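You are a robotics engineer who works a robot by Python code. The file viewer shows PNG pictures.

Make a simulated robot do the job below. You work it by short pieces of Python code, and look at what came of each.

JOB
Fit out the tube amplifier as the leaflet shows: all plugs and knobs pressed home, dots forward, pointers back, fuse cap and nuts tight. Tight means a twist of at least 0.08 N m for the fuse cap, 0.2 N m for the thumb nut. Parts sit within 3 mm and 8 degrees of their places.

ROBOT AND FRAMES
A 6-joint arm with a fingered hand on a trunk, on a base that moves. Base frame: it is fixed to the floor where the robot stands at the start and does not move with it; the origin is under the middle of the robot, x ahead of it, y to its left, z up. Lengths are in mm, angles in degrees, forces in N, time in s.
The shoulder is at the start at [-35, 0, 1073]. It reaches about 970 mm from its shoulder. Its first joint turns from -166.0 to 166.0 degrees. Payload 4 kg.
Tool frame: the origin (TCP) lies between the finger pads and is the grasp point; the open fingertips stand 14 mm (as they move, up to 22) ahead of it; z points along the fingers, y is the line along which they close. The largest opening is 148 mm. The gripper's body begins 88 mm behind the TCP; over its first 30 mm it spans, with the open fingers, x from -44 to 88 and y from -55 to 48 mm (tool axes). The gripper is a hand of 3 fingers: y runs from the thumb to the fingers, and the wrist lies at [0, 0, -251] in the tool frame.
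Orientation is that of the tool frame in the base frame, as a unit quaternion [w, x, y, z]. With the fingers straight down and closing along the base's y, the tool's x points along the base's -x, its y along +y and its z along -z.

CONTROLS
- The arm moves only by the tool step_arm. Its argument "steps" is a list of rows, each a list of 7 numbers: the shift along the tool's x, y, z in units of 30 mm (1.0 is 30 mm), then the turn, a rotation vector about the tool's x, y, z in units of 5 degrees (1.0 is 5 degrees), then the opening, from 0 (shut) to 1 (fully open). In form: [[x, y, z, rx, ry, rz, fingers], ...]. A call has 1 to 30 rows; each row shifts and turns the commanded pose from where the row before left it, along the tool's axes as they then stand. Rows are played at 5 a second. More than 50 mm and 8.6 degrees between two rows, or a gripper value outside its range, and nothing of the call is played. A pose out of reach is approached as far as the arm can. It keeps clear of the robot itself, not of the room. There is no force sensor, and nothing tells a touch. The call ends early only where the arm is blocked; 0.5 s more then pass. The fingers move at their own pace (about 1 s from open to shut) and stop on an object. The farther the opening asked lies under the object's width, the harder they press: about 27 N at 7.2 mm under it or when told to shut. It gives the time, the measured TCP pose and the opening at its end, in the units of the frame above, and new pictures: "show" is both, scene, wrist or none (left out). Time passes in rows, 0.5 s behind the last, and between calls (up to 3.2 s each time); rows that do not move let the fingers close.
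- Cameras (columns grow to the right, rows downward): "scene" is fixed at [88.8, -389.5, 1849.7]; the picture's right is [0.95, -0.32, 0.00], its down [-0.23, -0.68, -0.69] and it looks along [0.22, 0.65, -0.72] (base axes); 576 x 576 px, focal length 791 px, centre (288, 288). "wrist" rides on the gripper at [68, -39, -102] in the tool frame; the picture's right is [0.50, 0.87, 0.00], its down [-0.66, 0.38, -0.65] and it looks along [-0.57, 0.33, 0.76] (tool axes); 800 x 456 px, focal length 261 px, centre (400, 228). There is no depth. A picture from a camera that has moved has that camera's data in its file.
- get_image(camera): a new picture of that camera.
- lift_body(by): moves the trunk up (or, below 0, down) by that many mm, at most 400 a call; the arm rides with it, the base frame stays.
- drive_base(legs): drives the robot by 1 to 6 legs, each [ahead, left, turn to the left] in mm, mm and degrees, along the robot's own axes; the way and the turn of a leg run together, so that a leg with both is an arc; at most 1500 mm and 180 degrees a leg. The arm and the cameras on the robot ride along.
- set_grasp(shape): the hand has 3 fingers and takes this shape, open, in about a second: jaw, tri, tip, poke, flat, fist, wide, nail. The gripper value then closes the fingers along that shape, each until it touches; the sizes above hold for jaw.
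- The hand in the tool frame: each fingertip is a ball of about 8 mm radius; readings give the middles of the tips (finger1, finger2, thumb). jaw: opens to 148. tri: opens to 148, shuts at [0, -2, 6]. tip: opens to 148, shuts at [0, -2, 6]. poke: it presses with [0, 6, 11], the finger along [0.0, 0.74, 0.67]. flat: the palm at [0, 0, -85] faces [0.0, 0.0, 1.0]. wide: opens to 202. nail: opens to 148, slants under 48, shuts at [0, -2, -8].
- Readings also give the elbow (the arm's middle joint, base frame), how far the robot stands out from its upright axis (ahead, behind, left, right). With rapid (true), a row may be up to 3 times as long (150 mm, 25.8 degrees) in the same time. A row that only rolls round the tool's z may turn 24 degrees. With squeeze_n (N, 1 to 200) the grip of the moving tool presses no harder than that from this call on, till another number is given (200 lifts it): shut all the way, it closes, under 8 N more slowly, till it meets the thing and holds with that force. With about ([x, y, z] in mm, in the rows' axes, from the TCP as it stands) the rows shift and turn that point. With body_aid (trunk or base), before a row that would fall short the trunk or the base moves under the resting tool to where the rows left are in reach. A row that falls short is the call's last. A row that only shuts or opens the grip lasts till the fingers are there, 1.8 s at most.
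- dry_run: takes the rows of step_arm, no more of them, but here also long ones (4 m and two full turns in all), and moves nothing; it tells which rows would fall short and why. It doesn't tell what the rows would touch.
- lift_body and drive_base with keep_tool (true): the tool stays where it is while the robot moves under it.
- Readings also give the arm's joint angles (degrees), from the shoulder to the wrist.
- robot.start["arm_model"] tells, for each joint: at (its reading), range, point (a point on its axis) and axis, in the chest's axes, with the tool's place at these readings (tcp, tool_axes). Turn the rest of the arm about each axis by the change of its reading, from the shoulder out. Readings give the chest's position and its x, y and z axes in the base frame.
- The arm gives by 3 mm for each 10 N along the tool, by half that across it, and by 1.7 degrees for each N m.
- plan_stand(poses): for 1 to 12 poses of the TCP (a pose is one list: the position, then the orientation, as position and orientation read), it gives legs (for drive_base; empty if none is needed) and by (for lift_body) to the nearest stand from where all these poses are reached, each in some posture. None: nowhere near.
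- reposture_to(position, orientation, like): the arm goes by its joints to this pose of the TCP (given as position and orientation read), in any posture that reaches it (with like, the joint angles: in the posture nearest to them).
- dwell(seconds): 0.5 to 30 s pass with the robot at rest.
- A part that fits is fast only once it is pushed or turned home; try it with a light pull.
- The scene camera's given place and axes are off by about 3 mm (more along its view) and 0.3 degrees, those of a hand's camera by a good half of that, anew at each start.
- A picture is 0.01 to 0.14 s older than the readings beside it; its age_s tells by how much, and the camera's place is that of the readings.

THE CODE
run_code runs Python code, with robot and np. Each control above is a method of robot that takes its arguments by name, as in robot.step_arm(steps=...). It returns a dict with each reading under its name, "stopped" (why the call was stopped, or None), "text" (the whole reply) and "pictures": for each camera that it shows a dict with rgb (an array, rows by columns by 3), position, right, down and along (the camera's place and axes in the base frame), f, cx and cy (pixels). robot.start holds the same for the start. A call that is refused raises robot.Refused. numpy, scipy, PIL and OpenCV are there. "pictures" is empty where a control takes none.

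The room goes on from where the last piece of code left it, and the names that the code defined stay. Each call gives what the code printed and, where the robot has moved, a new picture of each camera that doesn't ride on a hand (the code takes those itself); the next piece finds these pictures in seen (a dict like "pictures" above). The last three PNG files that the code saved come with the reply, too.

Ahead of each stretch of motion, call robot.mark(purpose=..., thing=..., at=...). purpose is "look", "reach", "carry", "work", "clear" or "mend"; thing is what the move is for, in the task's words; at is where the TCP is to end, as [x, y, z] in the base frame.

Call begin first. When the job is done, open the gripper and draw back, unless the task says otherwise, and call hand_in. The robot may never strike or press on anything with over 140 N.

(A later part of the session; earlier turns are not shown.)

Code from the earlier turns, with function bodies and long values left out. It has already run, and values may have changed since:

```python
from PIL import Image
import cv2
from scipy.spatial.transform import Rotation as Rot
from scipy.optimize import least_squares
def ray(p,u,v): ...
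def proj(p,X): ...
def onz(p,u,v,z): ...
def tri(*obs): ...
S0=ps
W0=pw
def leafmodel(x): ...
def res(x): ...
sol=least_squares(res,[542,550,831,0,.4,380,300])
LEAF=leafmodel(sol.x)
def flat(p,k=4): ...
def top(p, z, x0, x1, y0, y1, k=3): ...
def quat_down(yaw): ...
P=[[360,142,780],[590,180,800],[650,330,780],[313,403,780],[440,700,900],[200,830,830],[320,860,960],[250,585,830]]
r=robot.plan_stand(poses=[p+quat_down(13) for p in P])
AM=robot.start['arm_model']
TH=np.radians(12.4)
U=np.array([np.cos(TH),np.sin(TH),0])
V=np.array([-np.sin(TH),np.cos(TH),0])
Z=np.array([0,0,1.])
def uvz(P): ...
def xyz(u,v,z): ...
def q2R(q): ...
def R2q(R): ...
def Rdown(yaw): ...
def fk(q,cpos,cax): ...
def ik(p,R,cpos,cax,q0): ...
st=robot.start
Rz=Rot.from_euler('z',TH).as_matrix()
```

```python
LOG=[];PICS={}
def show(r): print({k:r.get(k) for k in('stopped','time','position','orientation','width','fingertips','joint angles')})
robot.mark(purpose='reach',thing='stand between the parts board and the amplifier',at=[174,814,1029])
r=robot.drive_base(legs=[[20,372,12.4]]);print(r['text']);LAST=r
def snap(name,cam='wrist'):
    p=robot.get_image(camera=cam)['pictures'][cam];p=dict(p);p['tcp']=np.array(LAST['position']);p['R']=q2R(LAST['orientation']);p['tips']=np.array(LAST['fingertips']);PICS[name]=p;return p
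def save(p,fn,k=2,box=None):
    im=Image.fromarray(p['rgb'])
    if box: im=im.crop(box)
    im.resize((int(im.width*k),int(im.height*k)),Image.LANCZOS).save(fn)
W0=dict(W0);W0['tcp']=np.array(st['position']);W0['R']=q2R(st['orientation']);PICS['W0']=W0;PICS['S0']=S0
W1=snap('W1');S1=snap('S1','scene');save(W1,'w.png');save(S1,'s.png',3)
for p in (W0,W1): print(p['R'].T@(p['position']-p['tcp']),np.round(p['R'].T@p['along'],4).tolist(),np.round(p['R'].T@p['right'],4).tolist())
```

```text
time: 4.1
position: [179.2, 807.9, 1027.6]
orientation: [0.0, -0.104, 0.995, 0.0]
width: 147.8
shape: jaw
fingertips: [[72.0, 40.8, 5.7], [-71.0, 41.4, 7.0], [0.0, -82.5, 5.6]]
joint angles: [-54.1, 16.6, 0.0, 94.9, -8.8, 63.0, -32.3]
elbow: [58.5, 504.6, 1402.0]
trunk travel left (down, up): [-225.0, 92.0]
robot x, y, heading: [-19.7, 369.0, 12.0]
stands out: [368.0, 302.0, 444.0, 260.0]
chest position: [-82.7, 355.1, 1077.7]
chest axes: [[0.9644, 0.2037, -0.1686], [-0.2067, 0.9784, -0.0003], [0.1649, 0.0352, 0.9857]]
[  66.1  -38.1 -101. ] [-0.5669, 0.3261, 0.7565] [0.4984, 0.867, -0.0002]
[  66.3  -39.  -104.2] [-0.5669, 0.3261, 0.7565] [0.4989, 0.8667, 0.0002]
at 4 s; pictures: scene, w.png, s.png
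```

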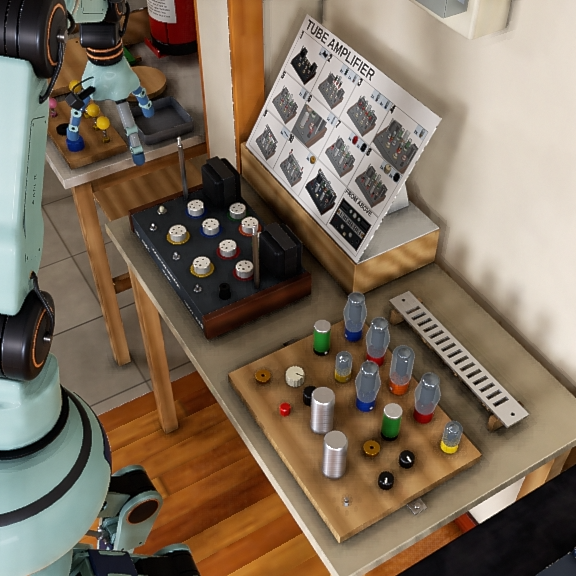

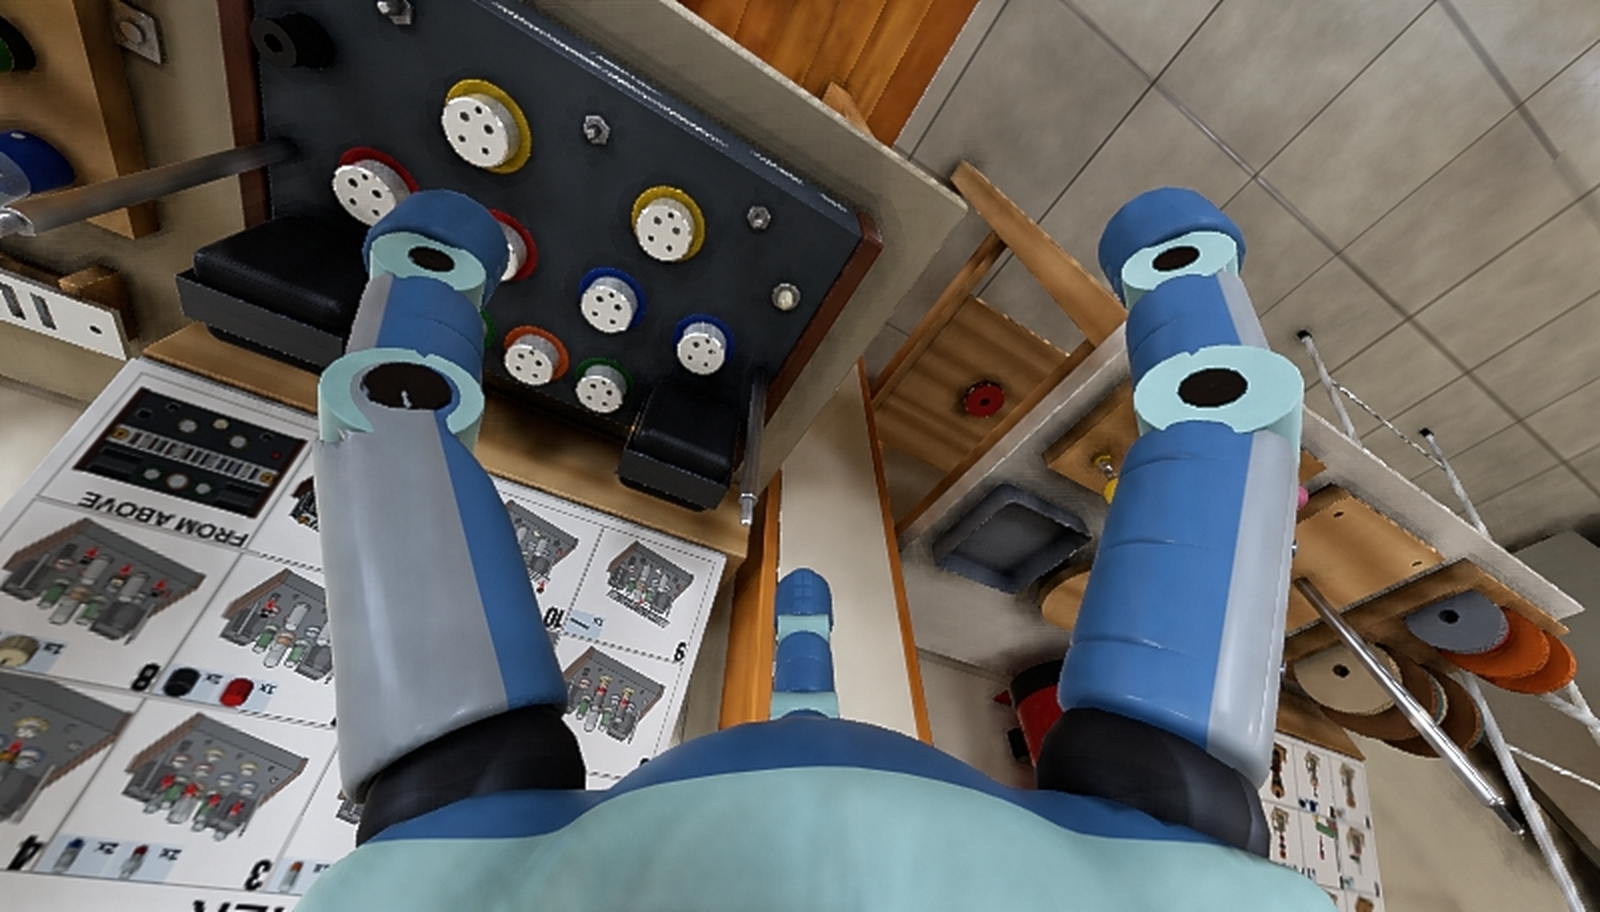

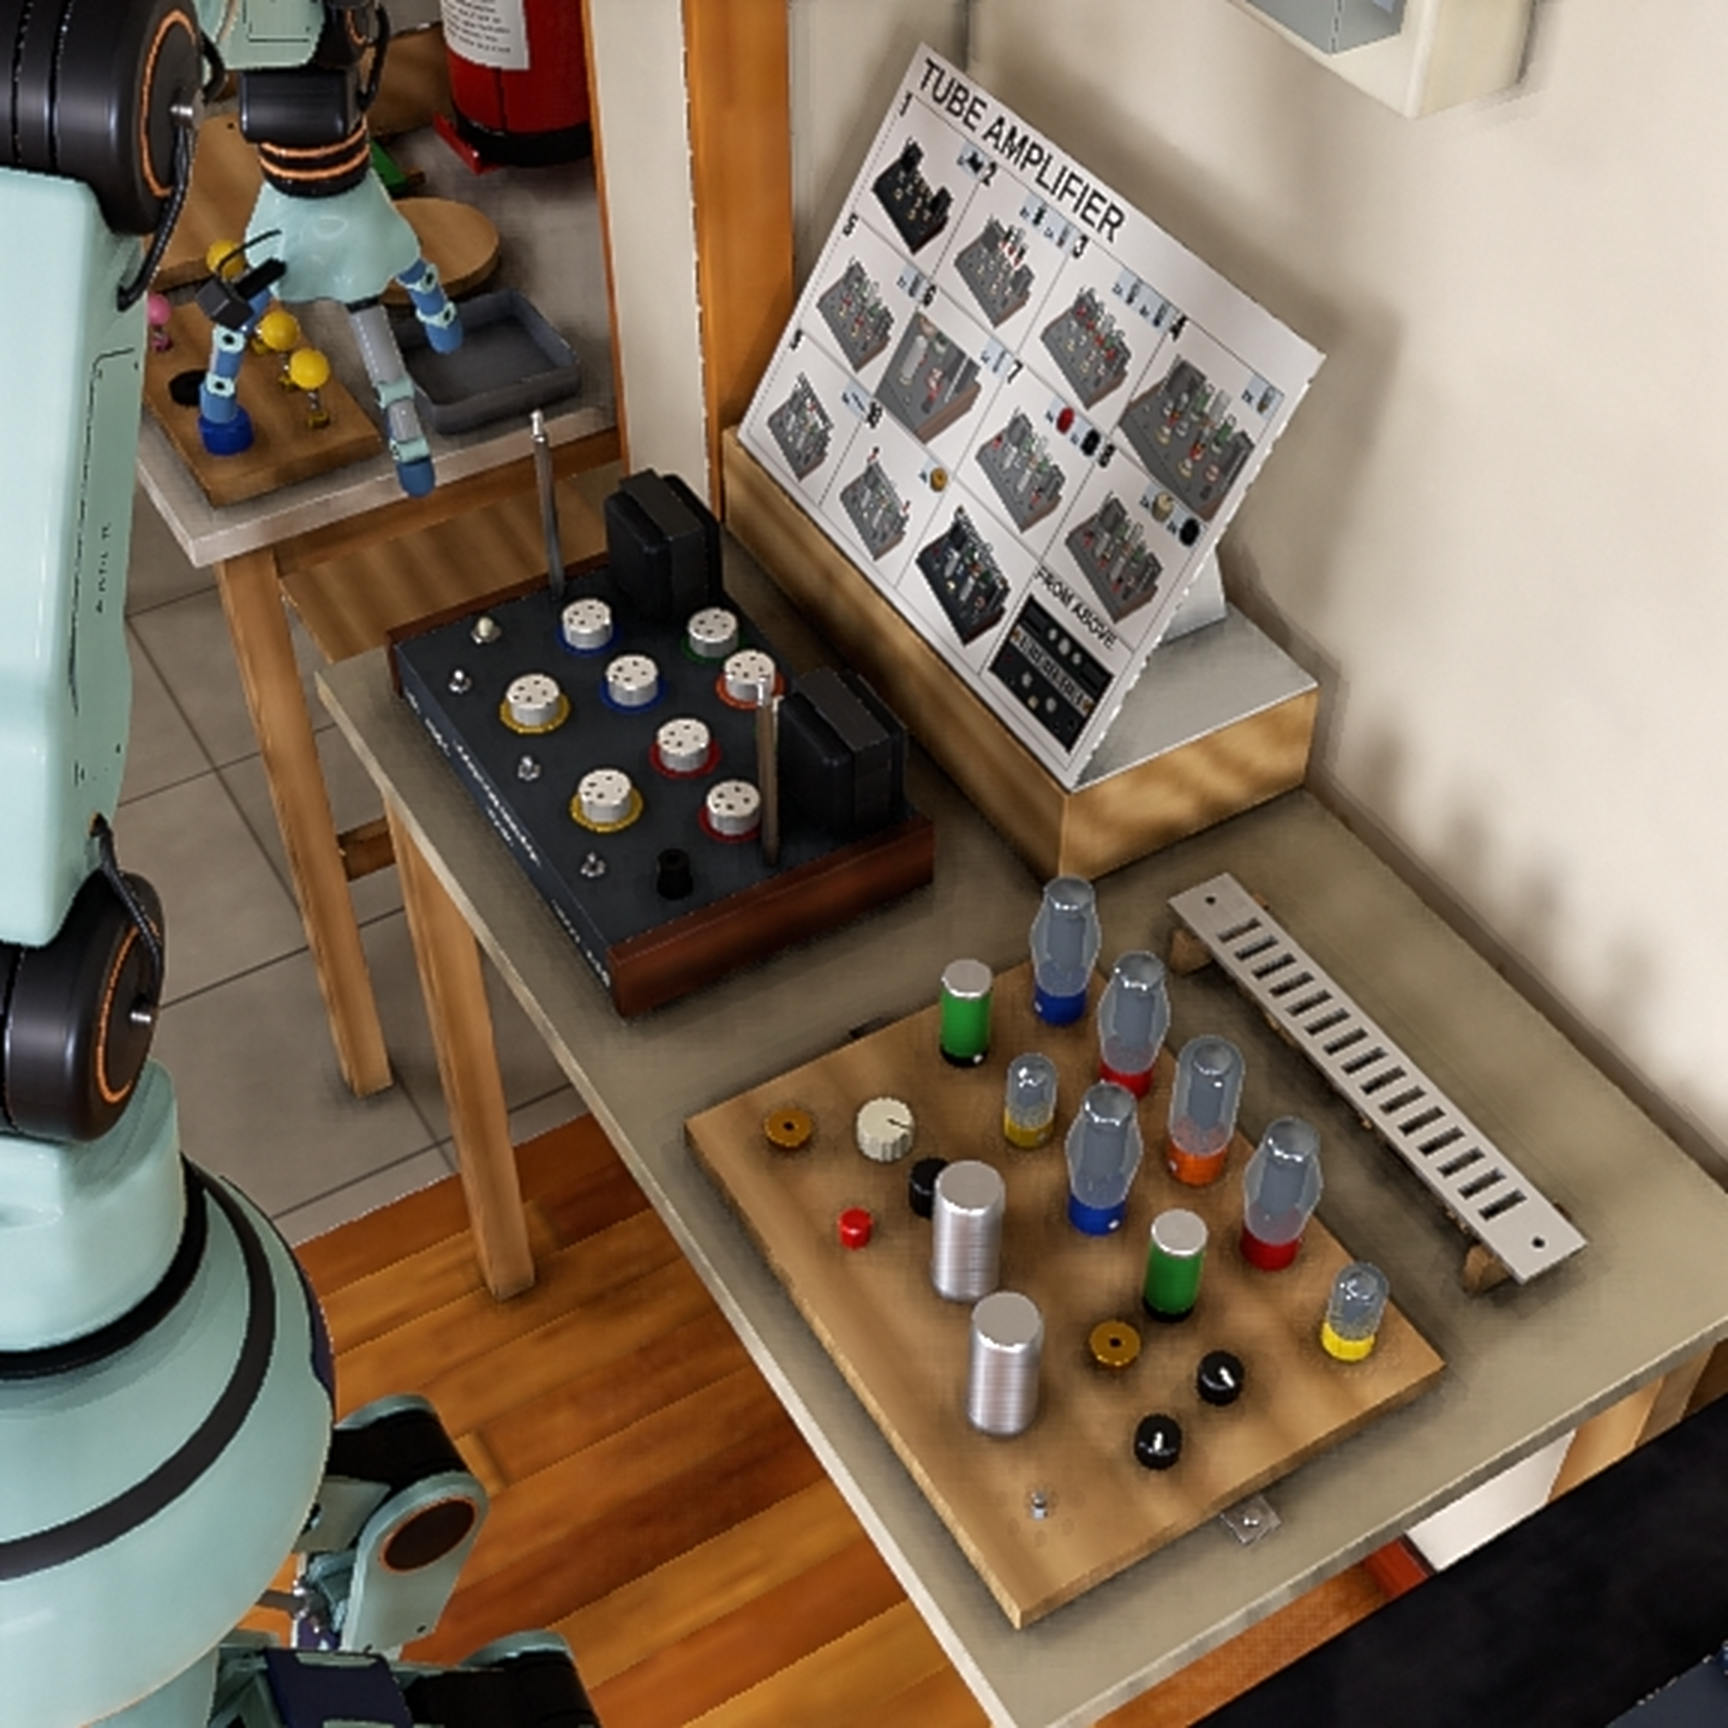

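```python
save(W1,'w.png',5,(110,0,450,280))
save(S1,'s.png',8,(120,130,320,345))
def topuv(p,z,u0,u1,v0,v1,k=4,fn=None,grid=True):
    us=u1-(np.arange(int((u1-u0)*k))+.5)/k;vs=v1-(np.arange(int((v1-v0)*k))+.5)/k
    Vv,Uu=np.meshgrid(vs,us);P=Uu[...,None]*U+Vv[...,None]*V+z*Z
    uv=proj(p,P).astype(np.float32)
    im=cv2.remap(p['rgb'],uv[...,0]-.5,uv[...,1]-.5,cv2.INTER_CUBIC)
    if fn: Image.fromarray(im).save(fn)
    return im
a={'yR':((605,790),(477,130)),'yL':((533,693),(663,229)),'b1':((587,616),(701,349)),'b2':((632,673),(608,305)),'or':((749,668),(530,361)),'gL':((713,626),(599,390)),'lamp':((485,623),(786,299)),'fuseh':((673,857),(274,43)),'postL':((537,413),(746,521)),'shL':((459,674),(759,219)),'shM':((528,761),(594,132))}
for k,(p,q) in a.items():
    X,e=tri((S1,p[0]/3,p[1]/3),(W1,q[0]/2,q[1]/2));print(k,uvz(X),e)
topuv(W1,815,340,620,440,860,4,'t1.png');
```

```text
yR [411.3 587.7 810.6] [1.8, 1.8]
yL [411.  690.8 811.9] [2.4, 2.4]
b1 [475.3 741.3 811.1] [3.0, 3.0]
b2 [475.5 675.9 810.1] [2.7, 2.7]
or [543.6 639.9 810.3] [2.5, 2.5]
gL [543.7 689.  810.4] [2.4, 2.4]
lamp [415.6 775.7 807.2] [2.6, 2.6]
fuseh [416.  504.6 821.8] [1.6, 1.6]
postL [478.  789.8 945.6] [1.8, 1.8]
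shL [379.4 737.8 807.5] [2.3, 2.3]
shM [383.2 640.9 806.2] [1.9, 1.9]
at 4 s; pictures: w.png, s.png, t1.png
```

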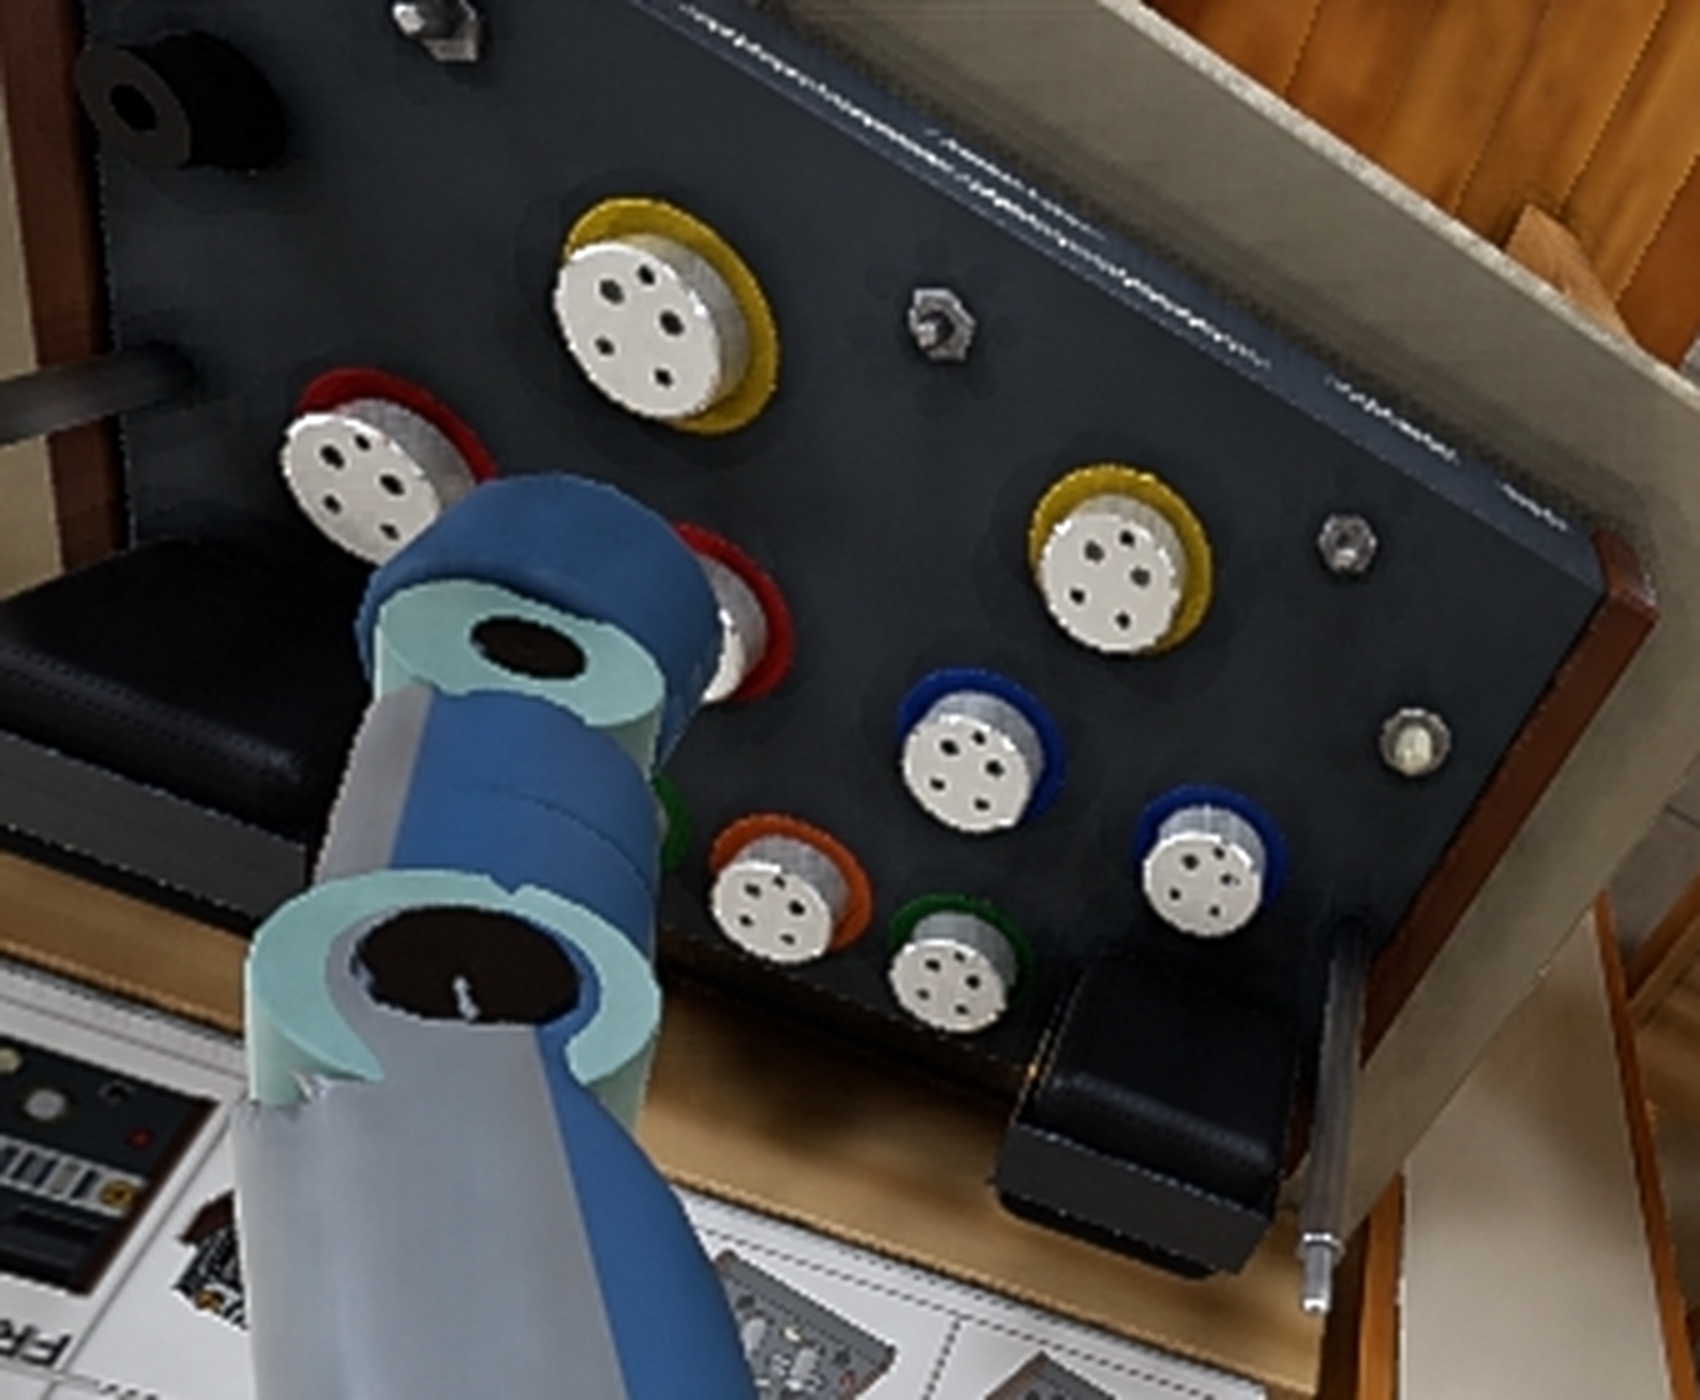

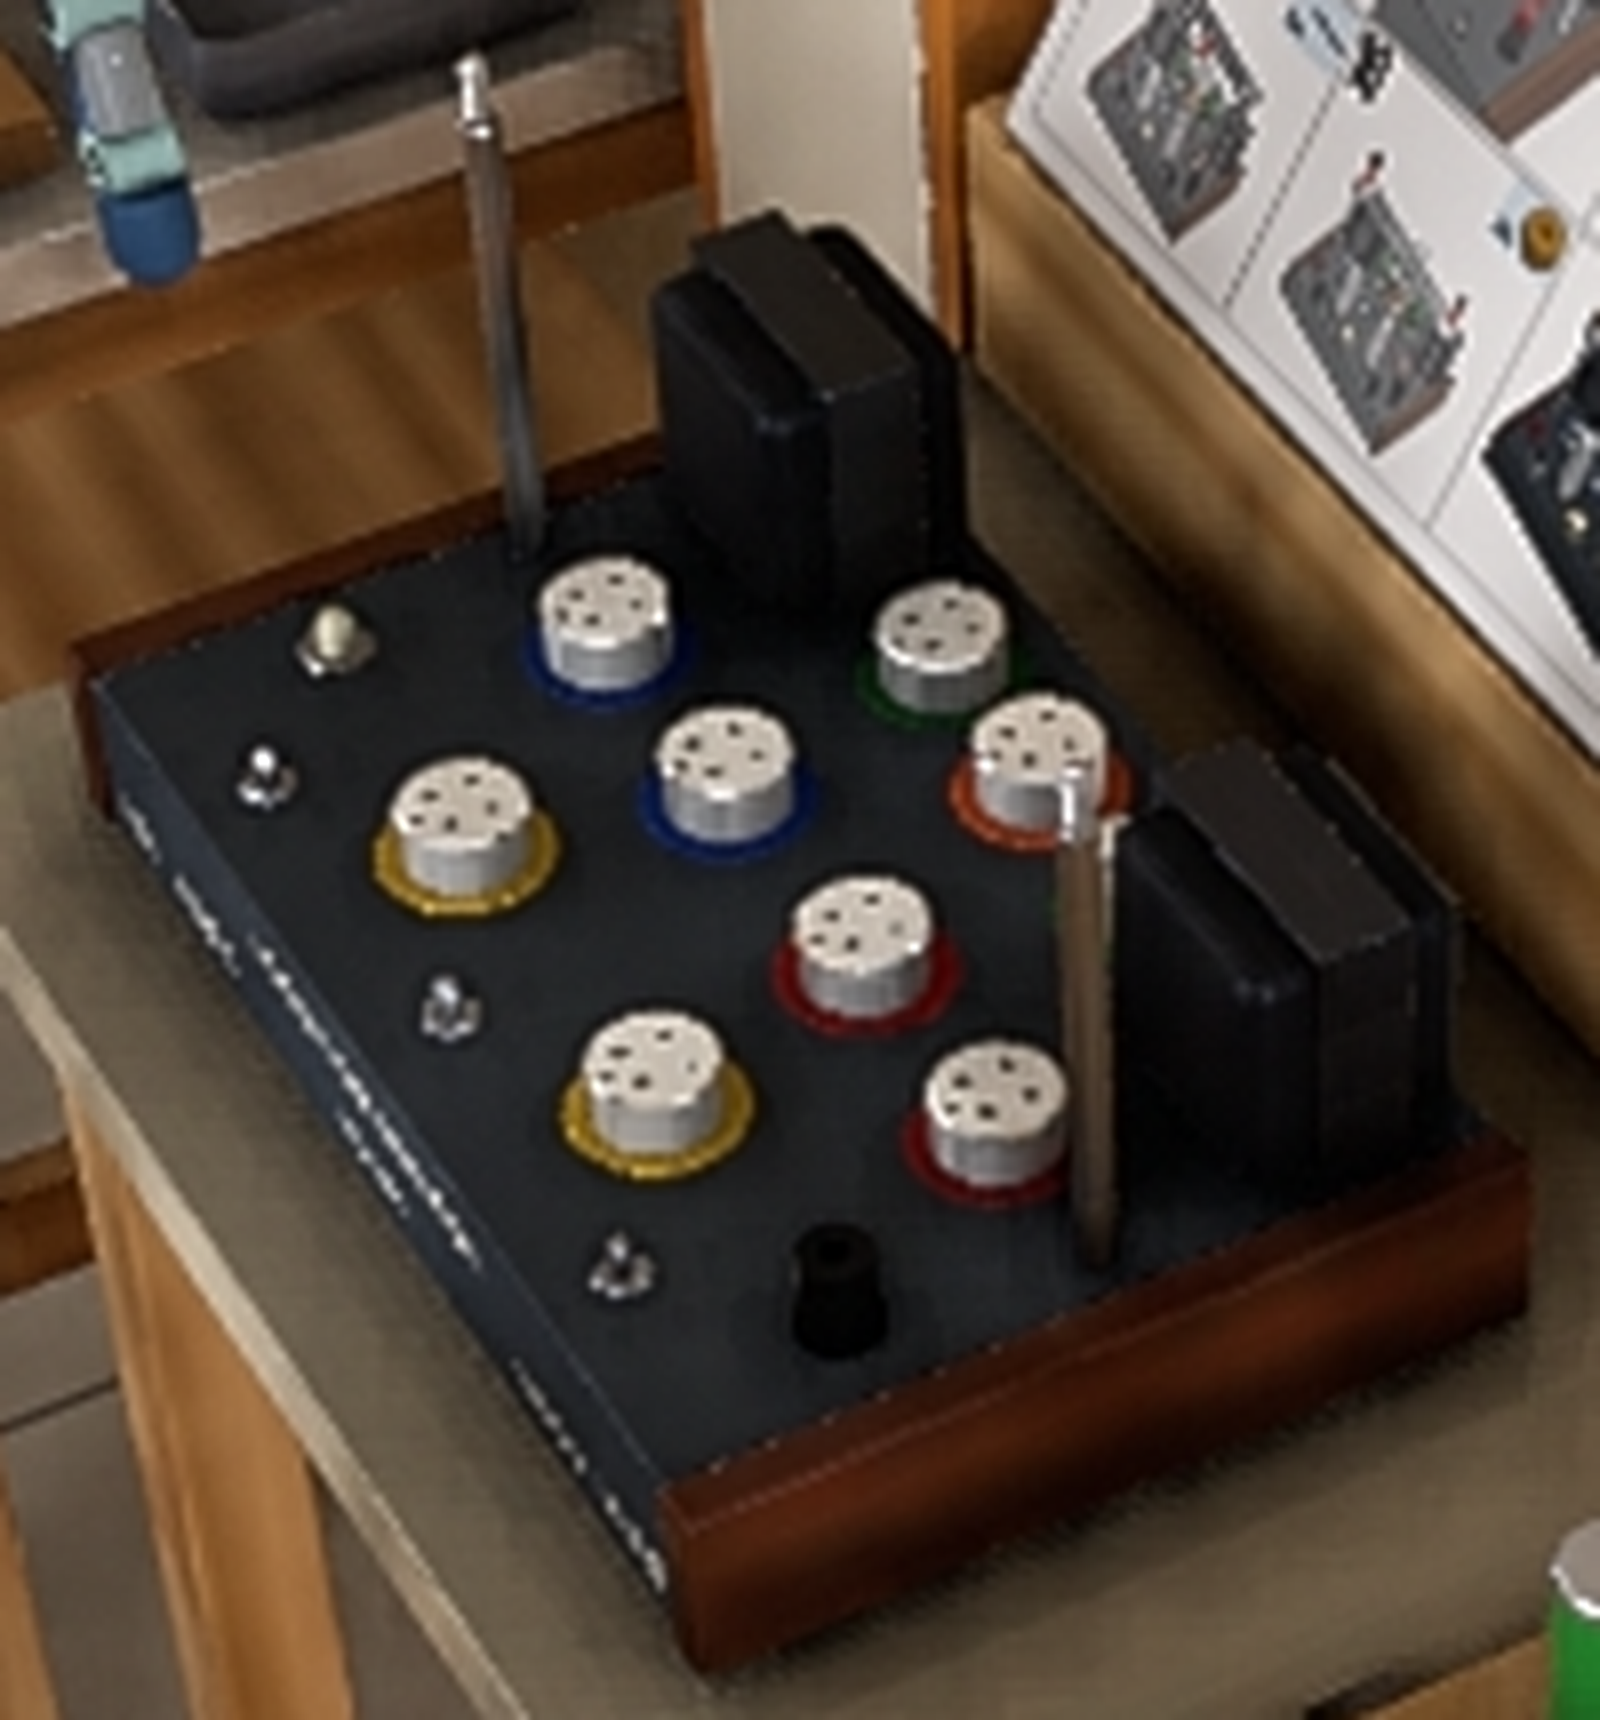

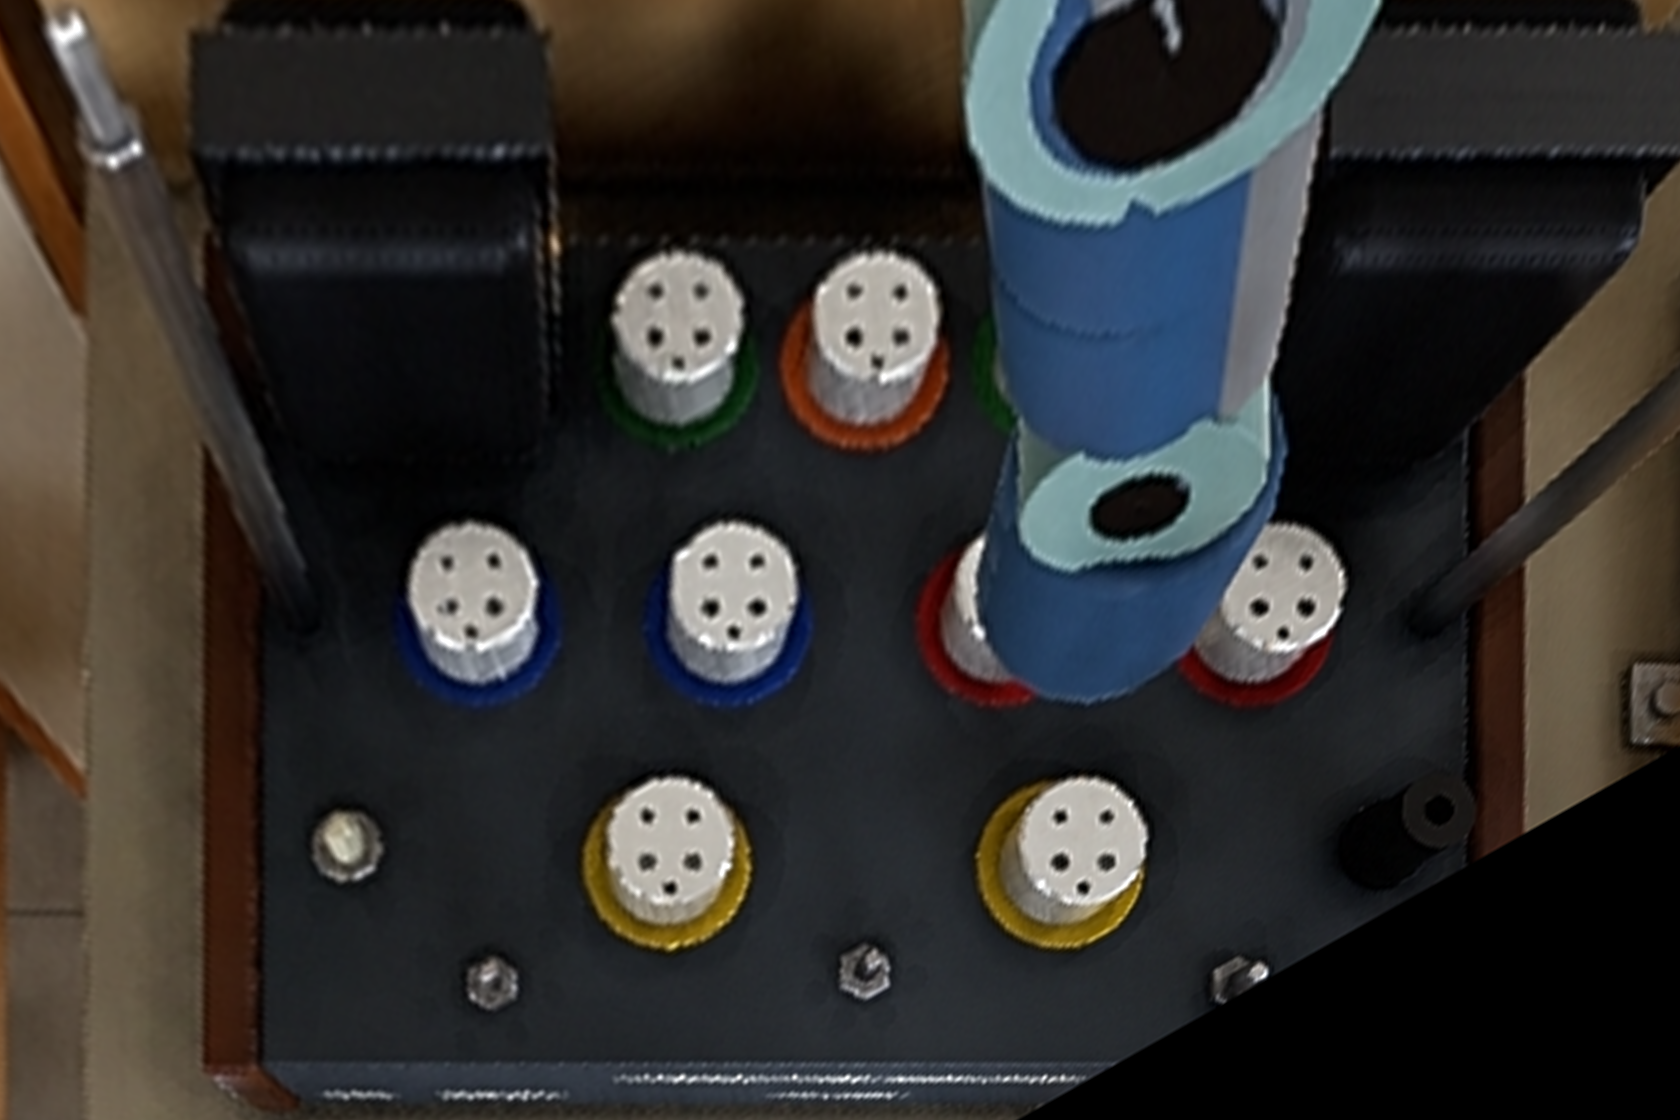

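```python
def snapavg(name,cam='wrist',n=4):
    p=snap(name,cam);acc=p['rgb'].astype(float)
    for i in range(n-1): acc+=robot.get_image(camera=cam)['pictures'][cam]['rgb']
    p['rgb']=np.clip(acc/n+.5,0,255).astype(np.uint8);return p
a=robot.get_image(camera='wrist')['pictures']['wrist'];print(a['position'],W1['position'],np.abs(a['rgb'].astype(int)-W1['rgb']).mean())
S1=snapavg('S1','scene',6);W1=snapavg('W1',n=4)
save(S1,'s.png',8,(245,285,475,520))
save(W0,'w.png',6,(150,10,430,280))
```

```text
[ 122.4  756.  1131.8] [ 122.4  756.  1131.8] 6.562243238304093
at 4 s; pictures: s.png, w.png
```

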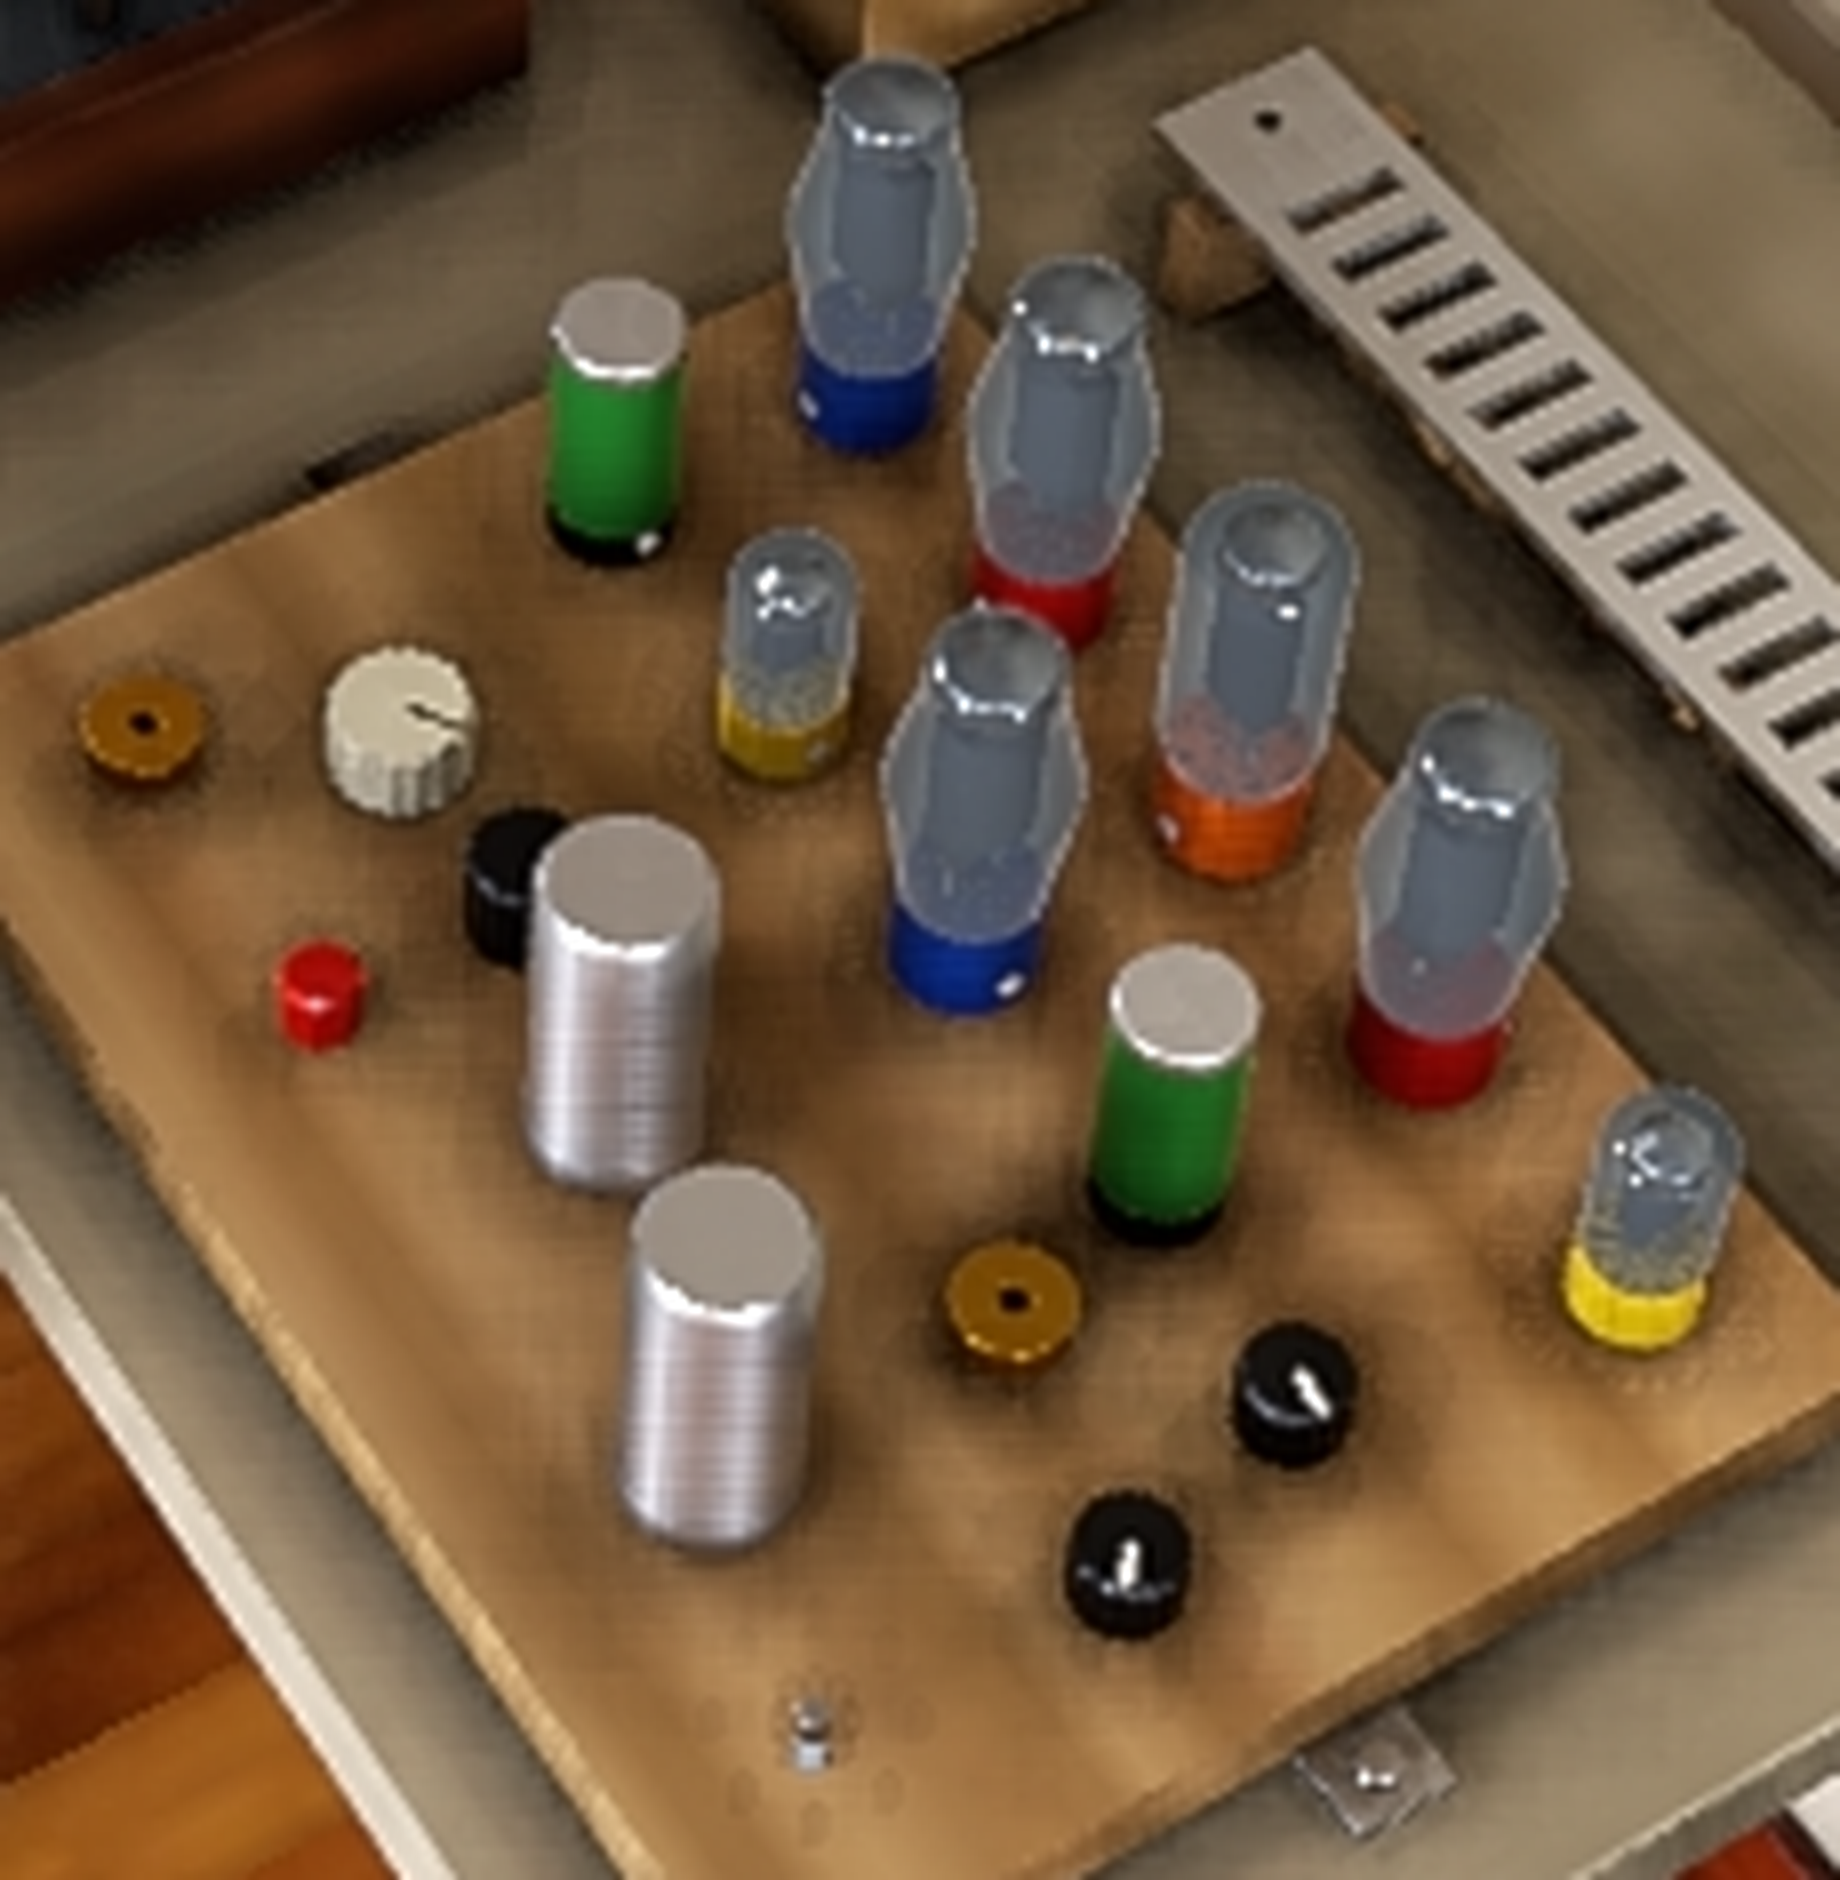

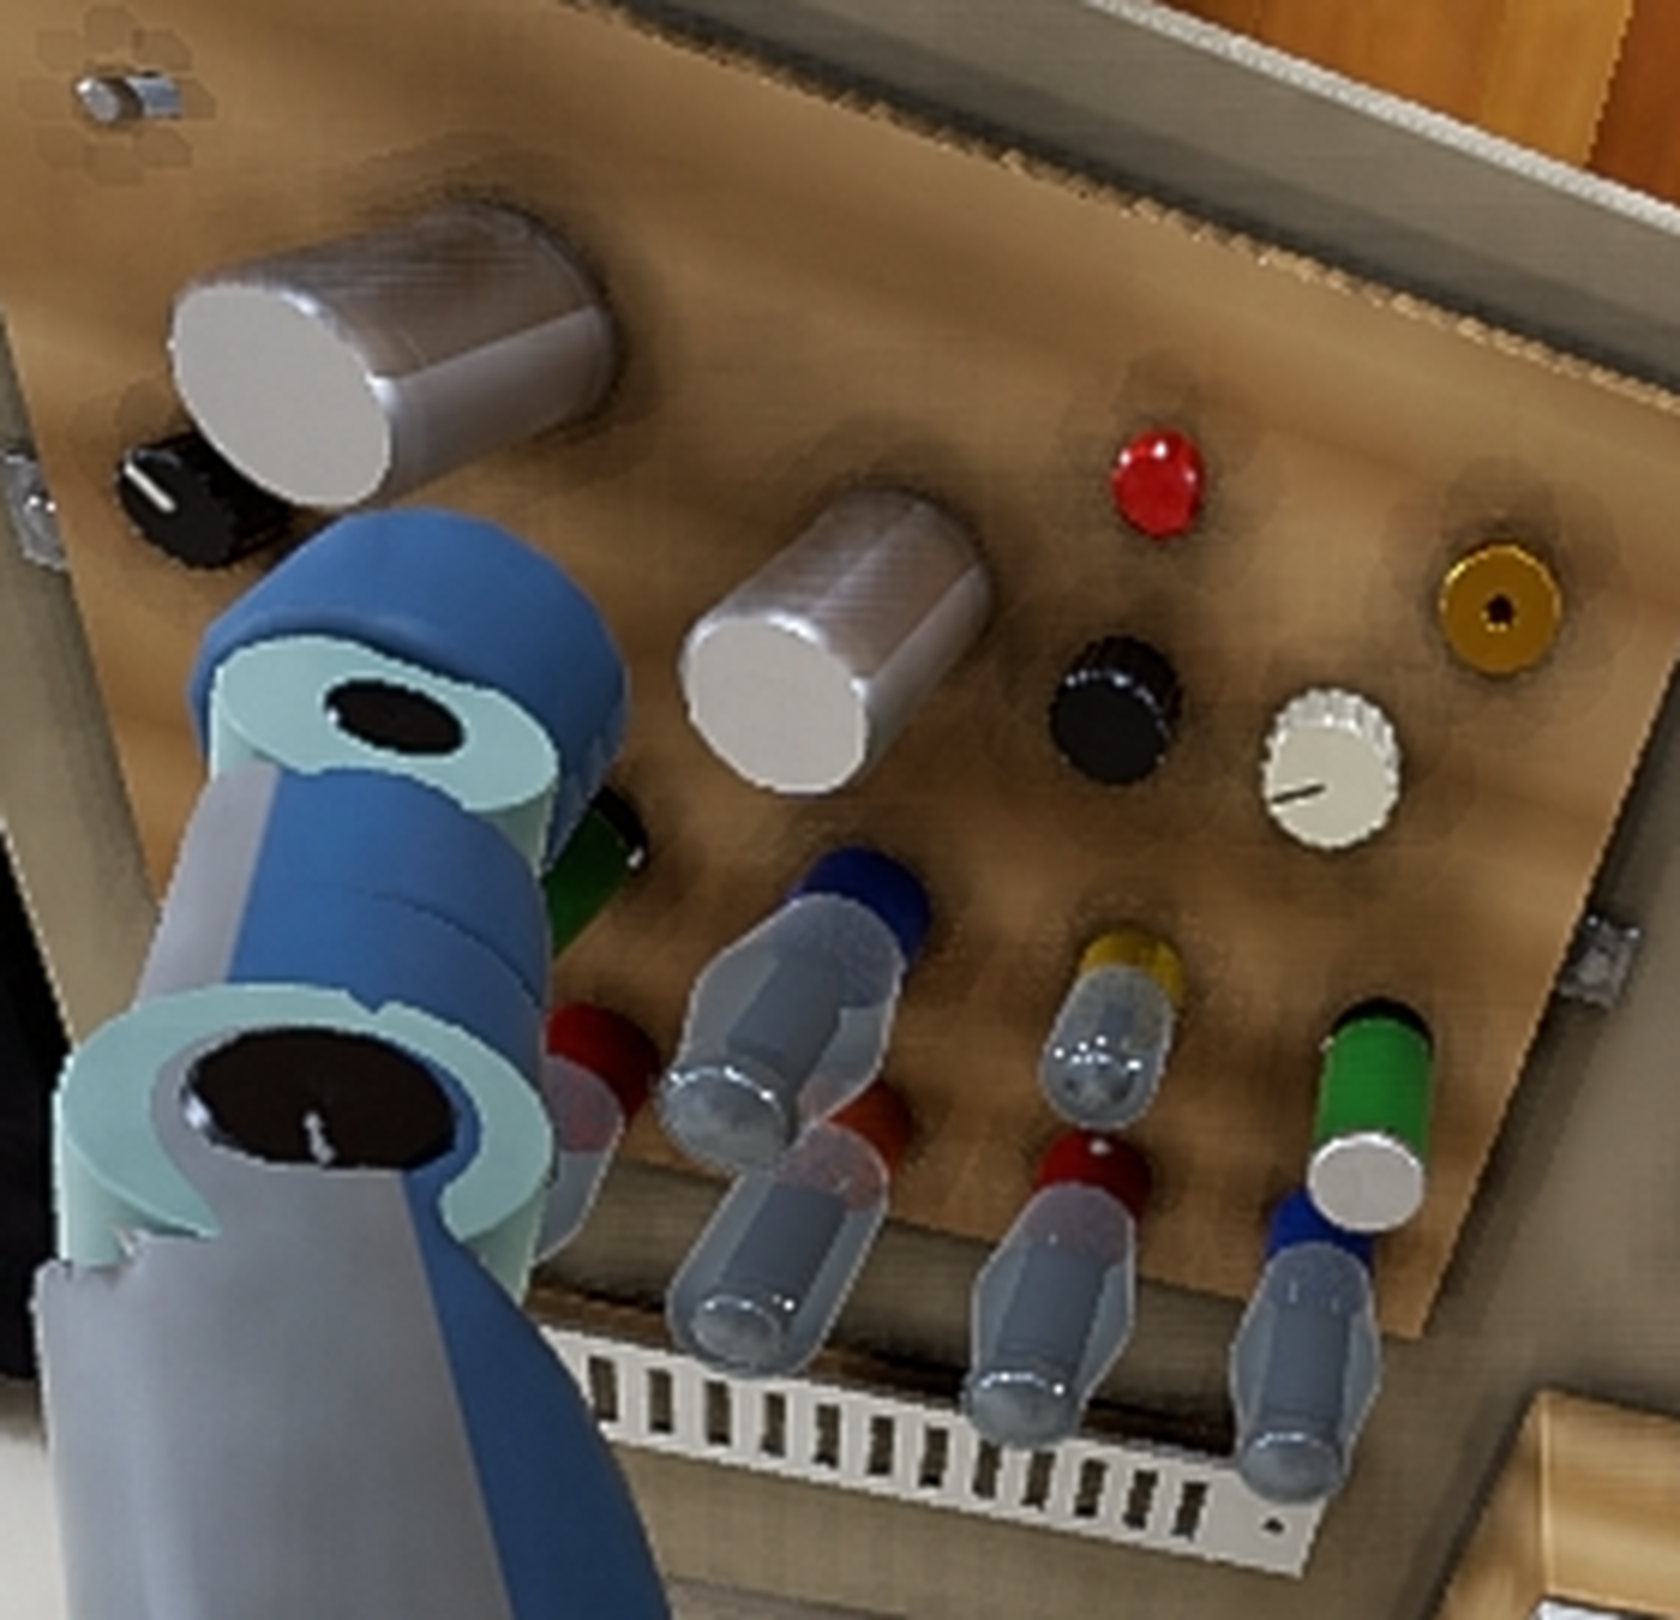

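```python
from scipy.interpolate import CubicSpline
TB=np.array([U,V,Z])   # base -> table frame
CAMAZ=np.degrees(np.arctan2(-39,-68))%360
def Rphi(phi): return Rdown(phi-CAMAZ)      # in table frame; phi = azimuth of the camera seen from the tool axis
def phi_of(R): c=R@np.array([68,-39,0]);return np.degrees(np.arctan2(c[1],c[0]))%360
def toT(p):
    q=dict(p)
    for k in('position','right','down','along'): q[k]=TB@np.array(p[k],float)
    if 'tcp' in p: q['tcp']=TB@p['tcp'];q['R']=TB@p['R']
    return q
P={k:toT(v) for k,v in PICS.items()}
CMD={'p':uvz(np.array(LAST['position'])),'phi':phi_of(TB@Rdown(11.95)),'g':1.0,'tilt':np.zeros(2)}
def Rcmd(phi,tilt): return Rot.from_rotvec(np.radians([tilt[0],tilt[1],0])).as_matrix()@Rphi(phi)
def fkT(r):
    p,R=fk(r['joint angles'],r['chest position'],r['chest axes']);return TB@p,TB@R
def snap(name,cam='wrist',n=3):
    p=dict(robot.get_image(camera=cam)['pictures'][cam]);acc=p['rgb'].astype(float)
    for i in range(n-1): acc+=robot.get_image(camera=cam)['pictures'][cam]['rgb']
    p['rgb']=np.clip(acc/n+.5,0,255).astype(np.uint8)
    p['tcp']=np.array(LAST['position']);p['R']=q2R(LAST['orientation']);p=toT(p)
    p['tips']=np.array(LAST['fingertips']);p['cmd']={k:np.copy(v) for k,v in CMD.items()};p['read']={k:v for k,v in LAST.items() if k!='pictures'};p['cam']=cam
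    P[name]=p;return p
def mark(purpose,thing,at): robot.mark(purpose=purpose,thing=thing,at=[round(float(x),1) for x in xyz(*at)])
def rows_for(states):
    p,R=CMD['p'],Rcmd(CMD['phi'],CMD['tilt']);rows=[]
    for s in states:
        R2=Rcmd(s['phi'],s['tilt'])
        rows.append([float(x) for x in np.r_[R.T@(s['p']-p)/30,np.degrees(Rot.from_matrix(R.T@R2).as_rotvec())/5,np.clip(s['g'],0,1)]]);p,R=s['p'],R2
    return rows
def play(states,**kw):
    global LAST
    for i in range(0,len(states),30):
        ch=states[i:i+30]
        r=robot.step_arm(steps=rows_for(ch),**kw);LAST=r
        CMD.update({k:(np.copy(v) if k in('p','tilt') else float(v)) for k,v in ch[-1].items()})
        LOG.append(({k:np.copy(v) for k,v in CMD.items()},{k:v for k,v in r.items() if k!='pictures'}))
        if r['stopped']: print('STOPPED',r['stopped'],r['text']);break
    Rm=TB@q2R(r['orientation']);e=np.degrees(Rot.from_matrix(Rm@Rcmd(CMD['phi'],CMD['tilt']).T).as_rotvec())
    print('t',r['time'],'cmd',CMD['p'],round(CMD['phi'],1),'read-cmd',uvz(np.array(r['position']))-CMD['p'],'rot',np.round(e,2).tolist(),'w',r['width'],'q',r['joint angles'],'chestz',r['chest position'][2])
    return r
def S(p=None,phi=None,g=None,tilt=None,base=None):
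    b=base or CMD
    return {'p':np.array(b['p'] if p is None else p,float),'phi':float(b['phi'] if phi is None else phi),'g':float(b['g'] if g is None else g),'tilt':np.array(b['tilt'] if tilt is None else tilt,float)}
def path(wps,vmax=42,wmax=8.2,rad=30,v0=12,v1=8,acc=14):
    """wps: states; corners rounded; returns one state per row"""
    pts=[S()]+wps
    A=np.array([np.r_[s['p'],s['phi'],s['g'],s['tilt']] for s in pts])
    dense=[A[0]]
    for i in range(1,len(A)):
        if i<len(A)-1:
            l0=np.linalg.norm(A[i,:3]-A[i-1,:3]);l1=np.linalg.norm(A[i+1,:3]-A[i,:3])
            a=A[i]+(A[i-1]-A[i])*min(.5,rad/max(l0,1e-6));b=A[i]+(A[i+1]-A[i])*min(.5,rad/max(l1,1e-6))
            s0=dense[-1];dense+=[s0+(a-s0)*t for t in np.linspace(0,1,40)[1:]]
            dense+=[(1-t)**2*a+2*t*(1-t)*A[i]+t*t*b for t in np.linspace(0,1,40)[1:]]
        else:
            s0=dense[-1];dense+=[s0+(A[i]-s0)*t for t in np.linspace(0,1,80)[1:]]
    D=np.array(dense);d=np.diff(D,axis=0);dl=np.linalg.norm(d[:,:3],axis=1);L=np.r_[0,np.cumsum(dl)];mid=(L[1:]+L[:-1])/2
    v=np.minimum(vmax,np.minimum(np.sqrt(v0**2+2*acc*mid),np.sqrt(v1**2+2*acc*(L[-1]-mid))))
    dt=np.maximum(dl/v,np.sqrt(d[:,3]**2+d[:,5]**2+d[:,6]**2)/wmax)+1e-9;T=np.r_[0,np.cumsum(dt)];n=max(1,int(np.ceil(T[-1])))
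    out=[]
    for t in np.linspace(0,T[-1],n+1)[1:]:
        x=np.array([np.interp(t,T,D[:,j]) for j in range(7)]);out.append({'p':x[:3],'phi':x[3],'g':x[4],'tilt':x[5:7]})
    return out
print(CMD)
mark('reach','green capacitor',[515,333,885])
st_=path([S([490,400,1005],255,.5),S([515,333,940],265,.42),S([515,333,885],265,.42)]);print(len(st_))
play(st_)
p=snap('g1h');save(p,'w.png');s=snap('Sg1h','scene');save(s,'s.png',4,(180,100,480,440))
print(fkT(LAST)[0],p['position']-CMD['p'],p['tips'])
```

```text
{'p': array([ 348.5,  750.6, 1027.6]), 'phi': np.float64(209.38553910026155), 'g': 1.0, 'tilt': array([0., 0.])}
15
t 7.4 cmd [515. 333. 885.] 265.0 read-cmd [-0.1 -0.1 -0.1] rot [-0.15, 0.06, -0.15] w 62.4 q [3.4, 22.7, 0.0, 106.0, 0.7, 41.5, -149.4] chestz 1077.7
[515.3 331.4 884.6] [ -5.4 -77.7 102.9] [[ 34.   20.7   5.7]
 [-32.9  19.3   6.5]
 [  0.4 -39.5   5.5]]
at 7 s; pictures: scene, w.png, s.png
```

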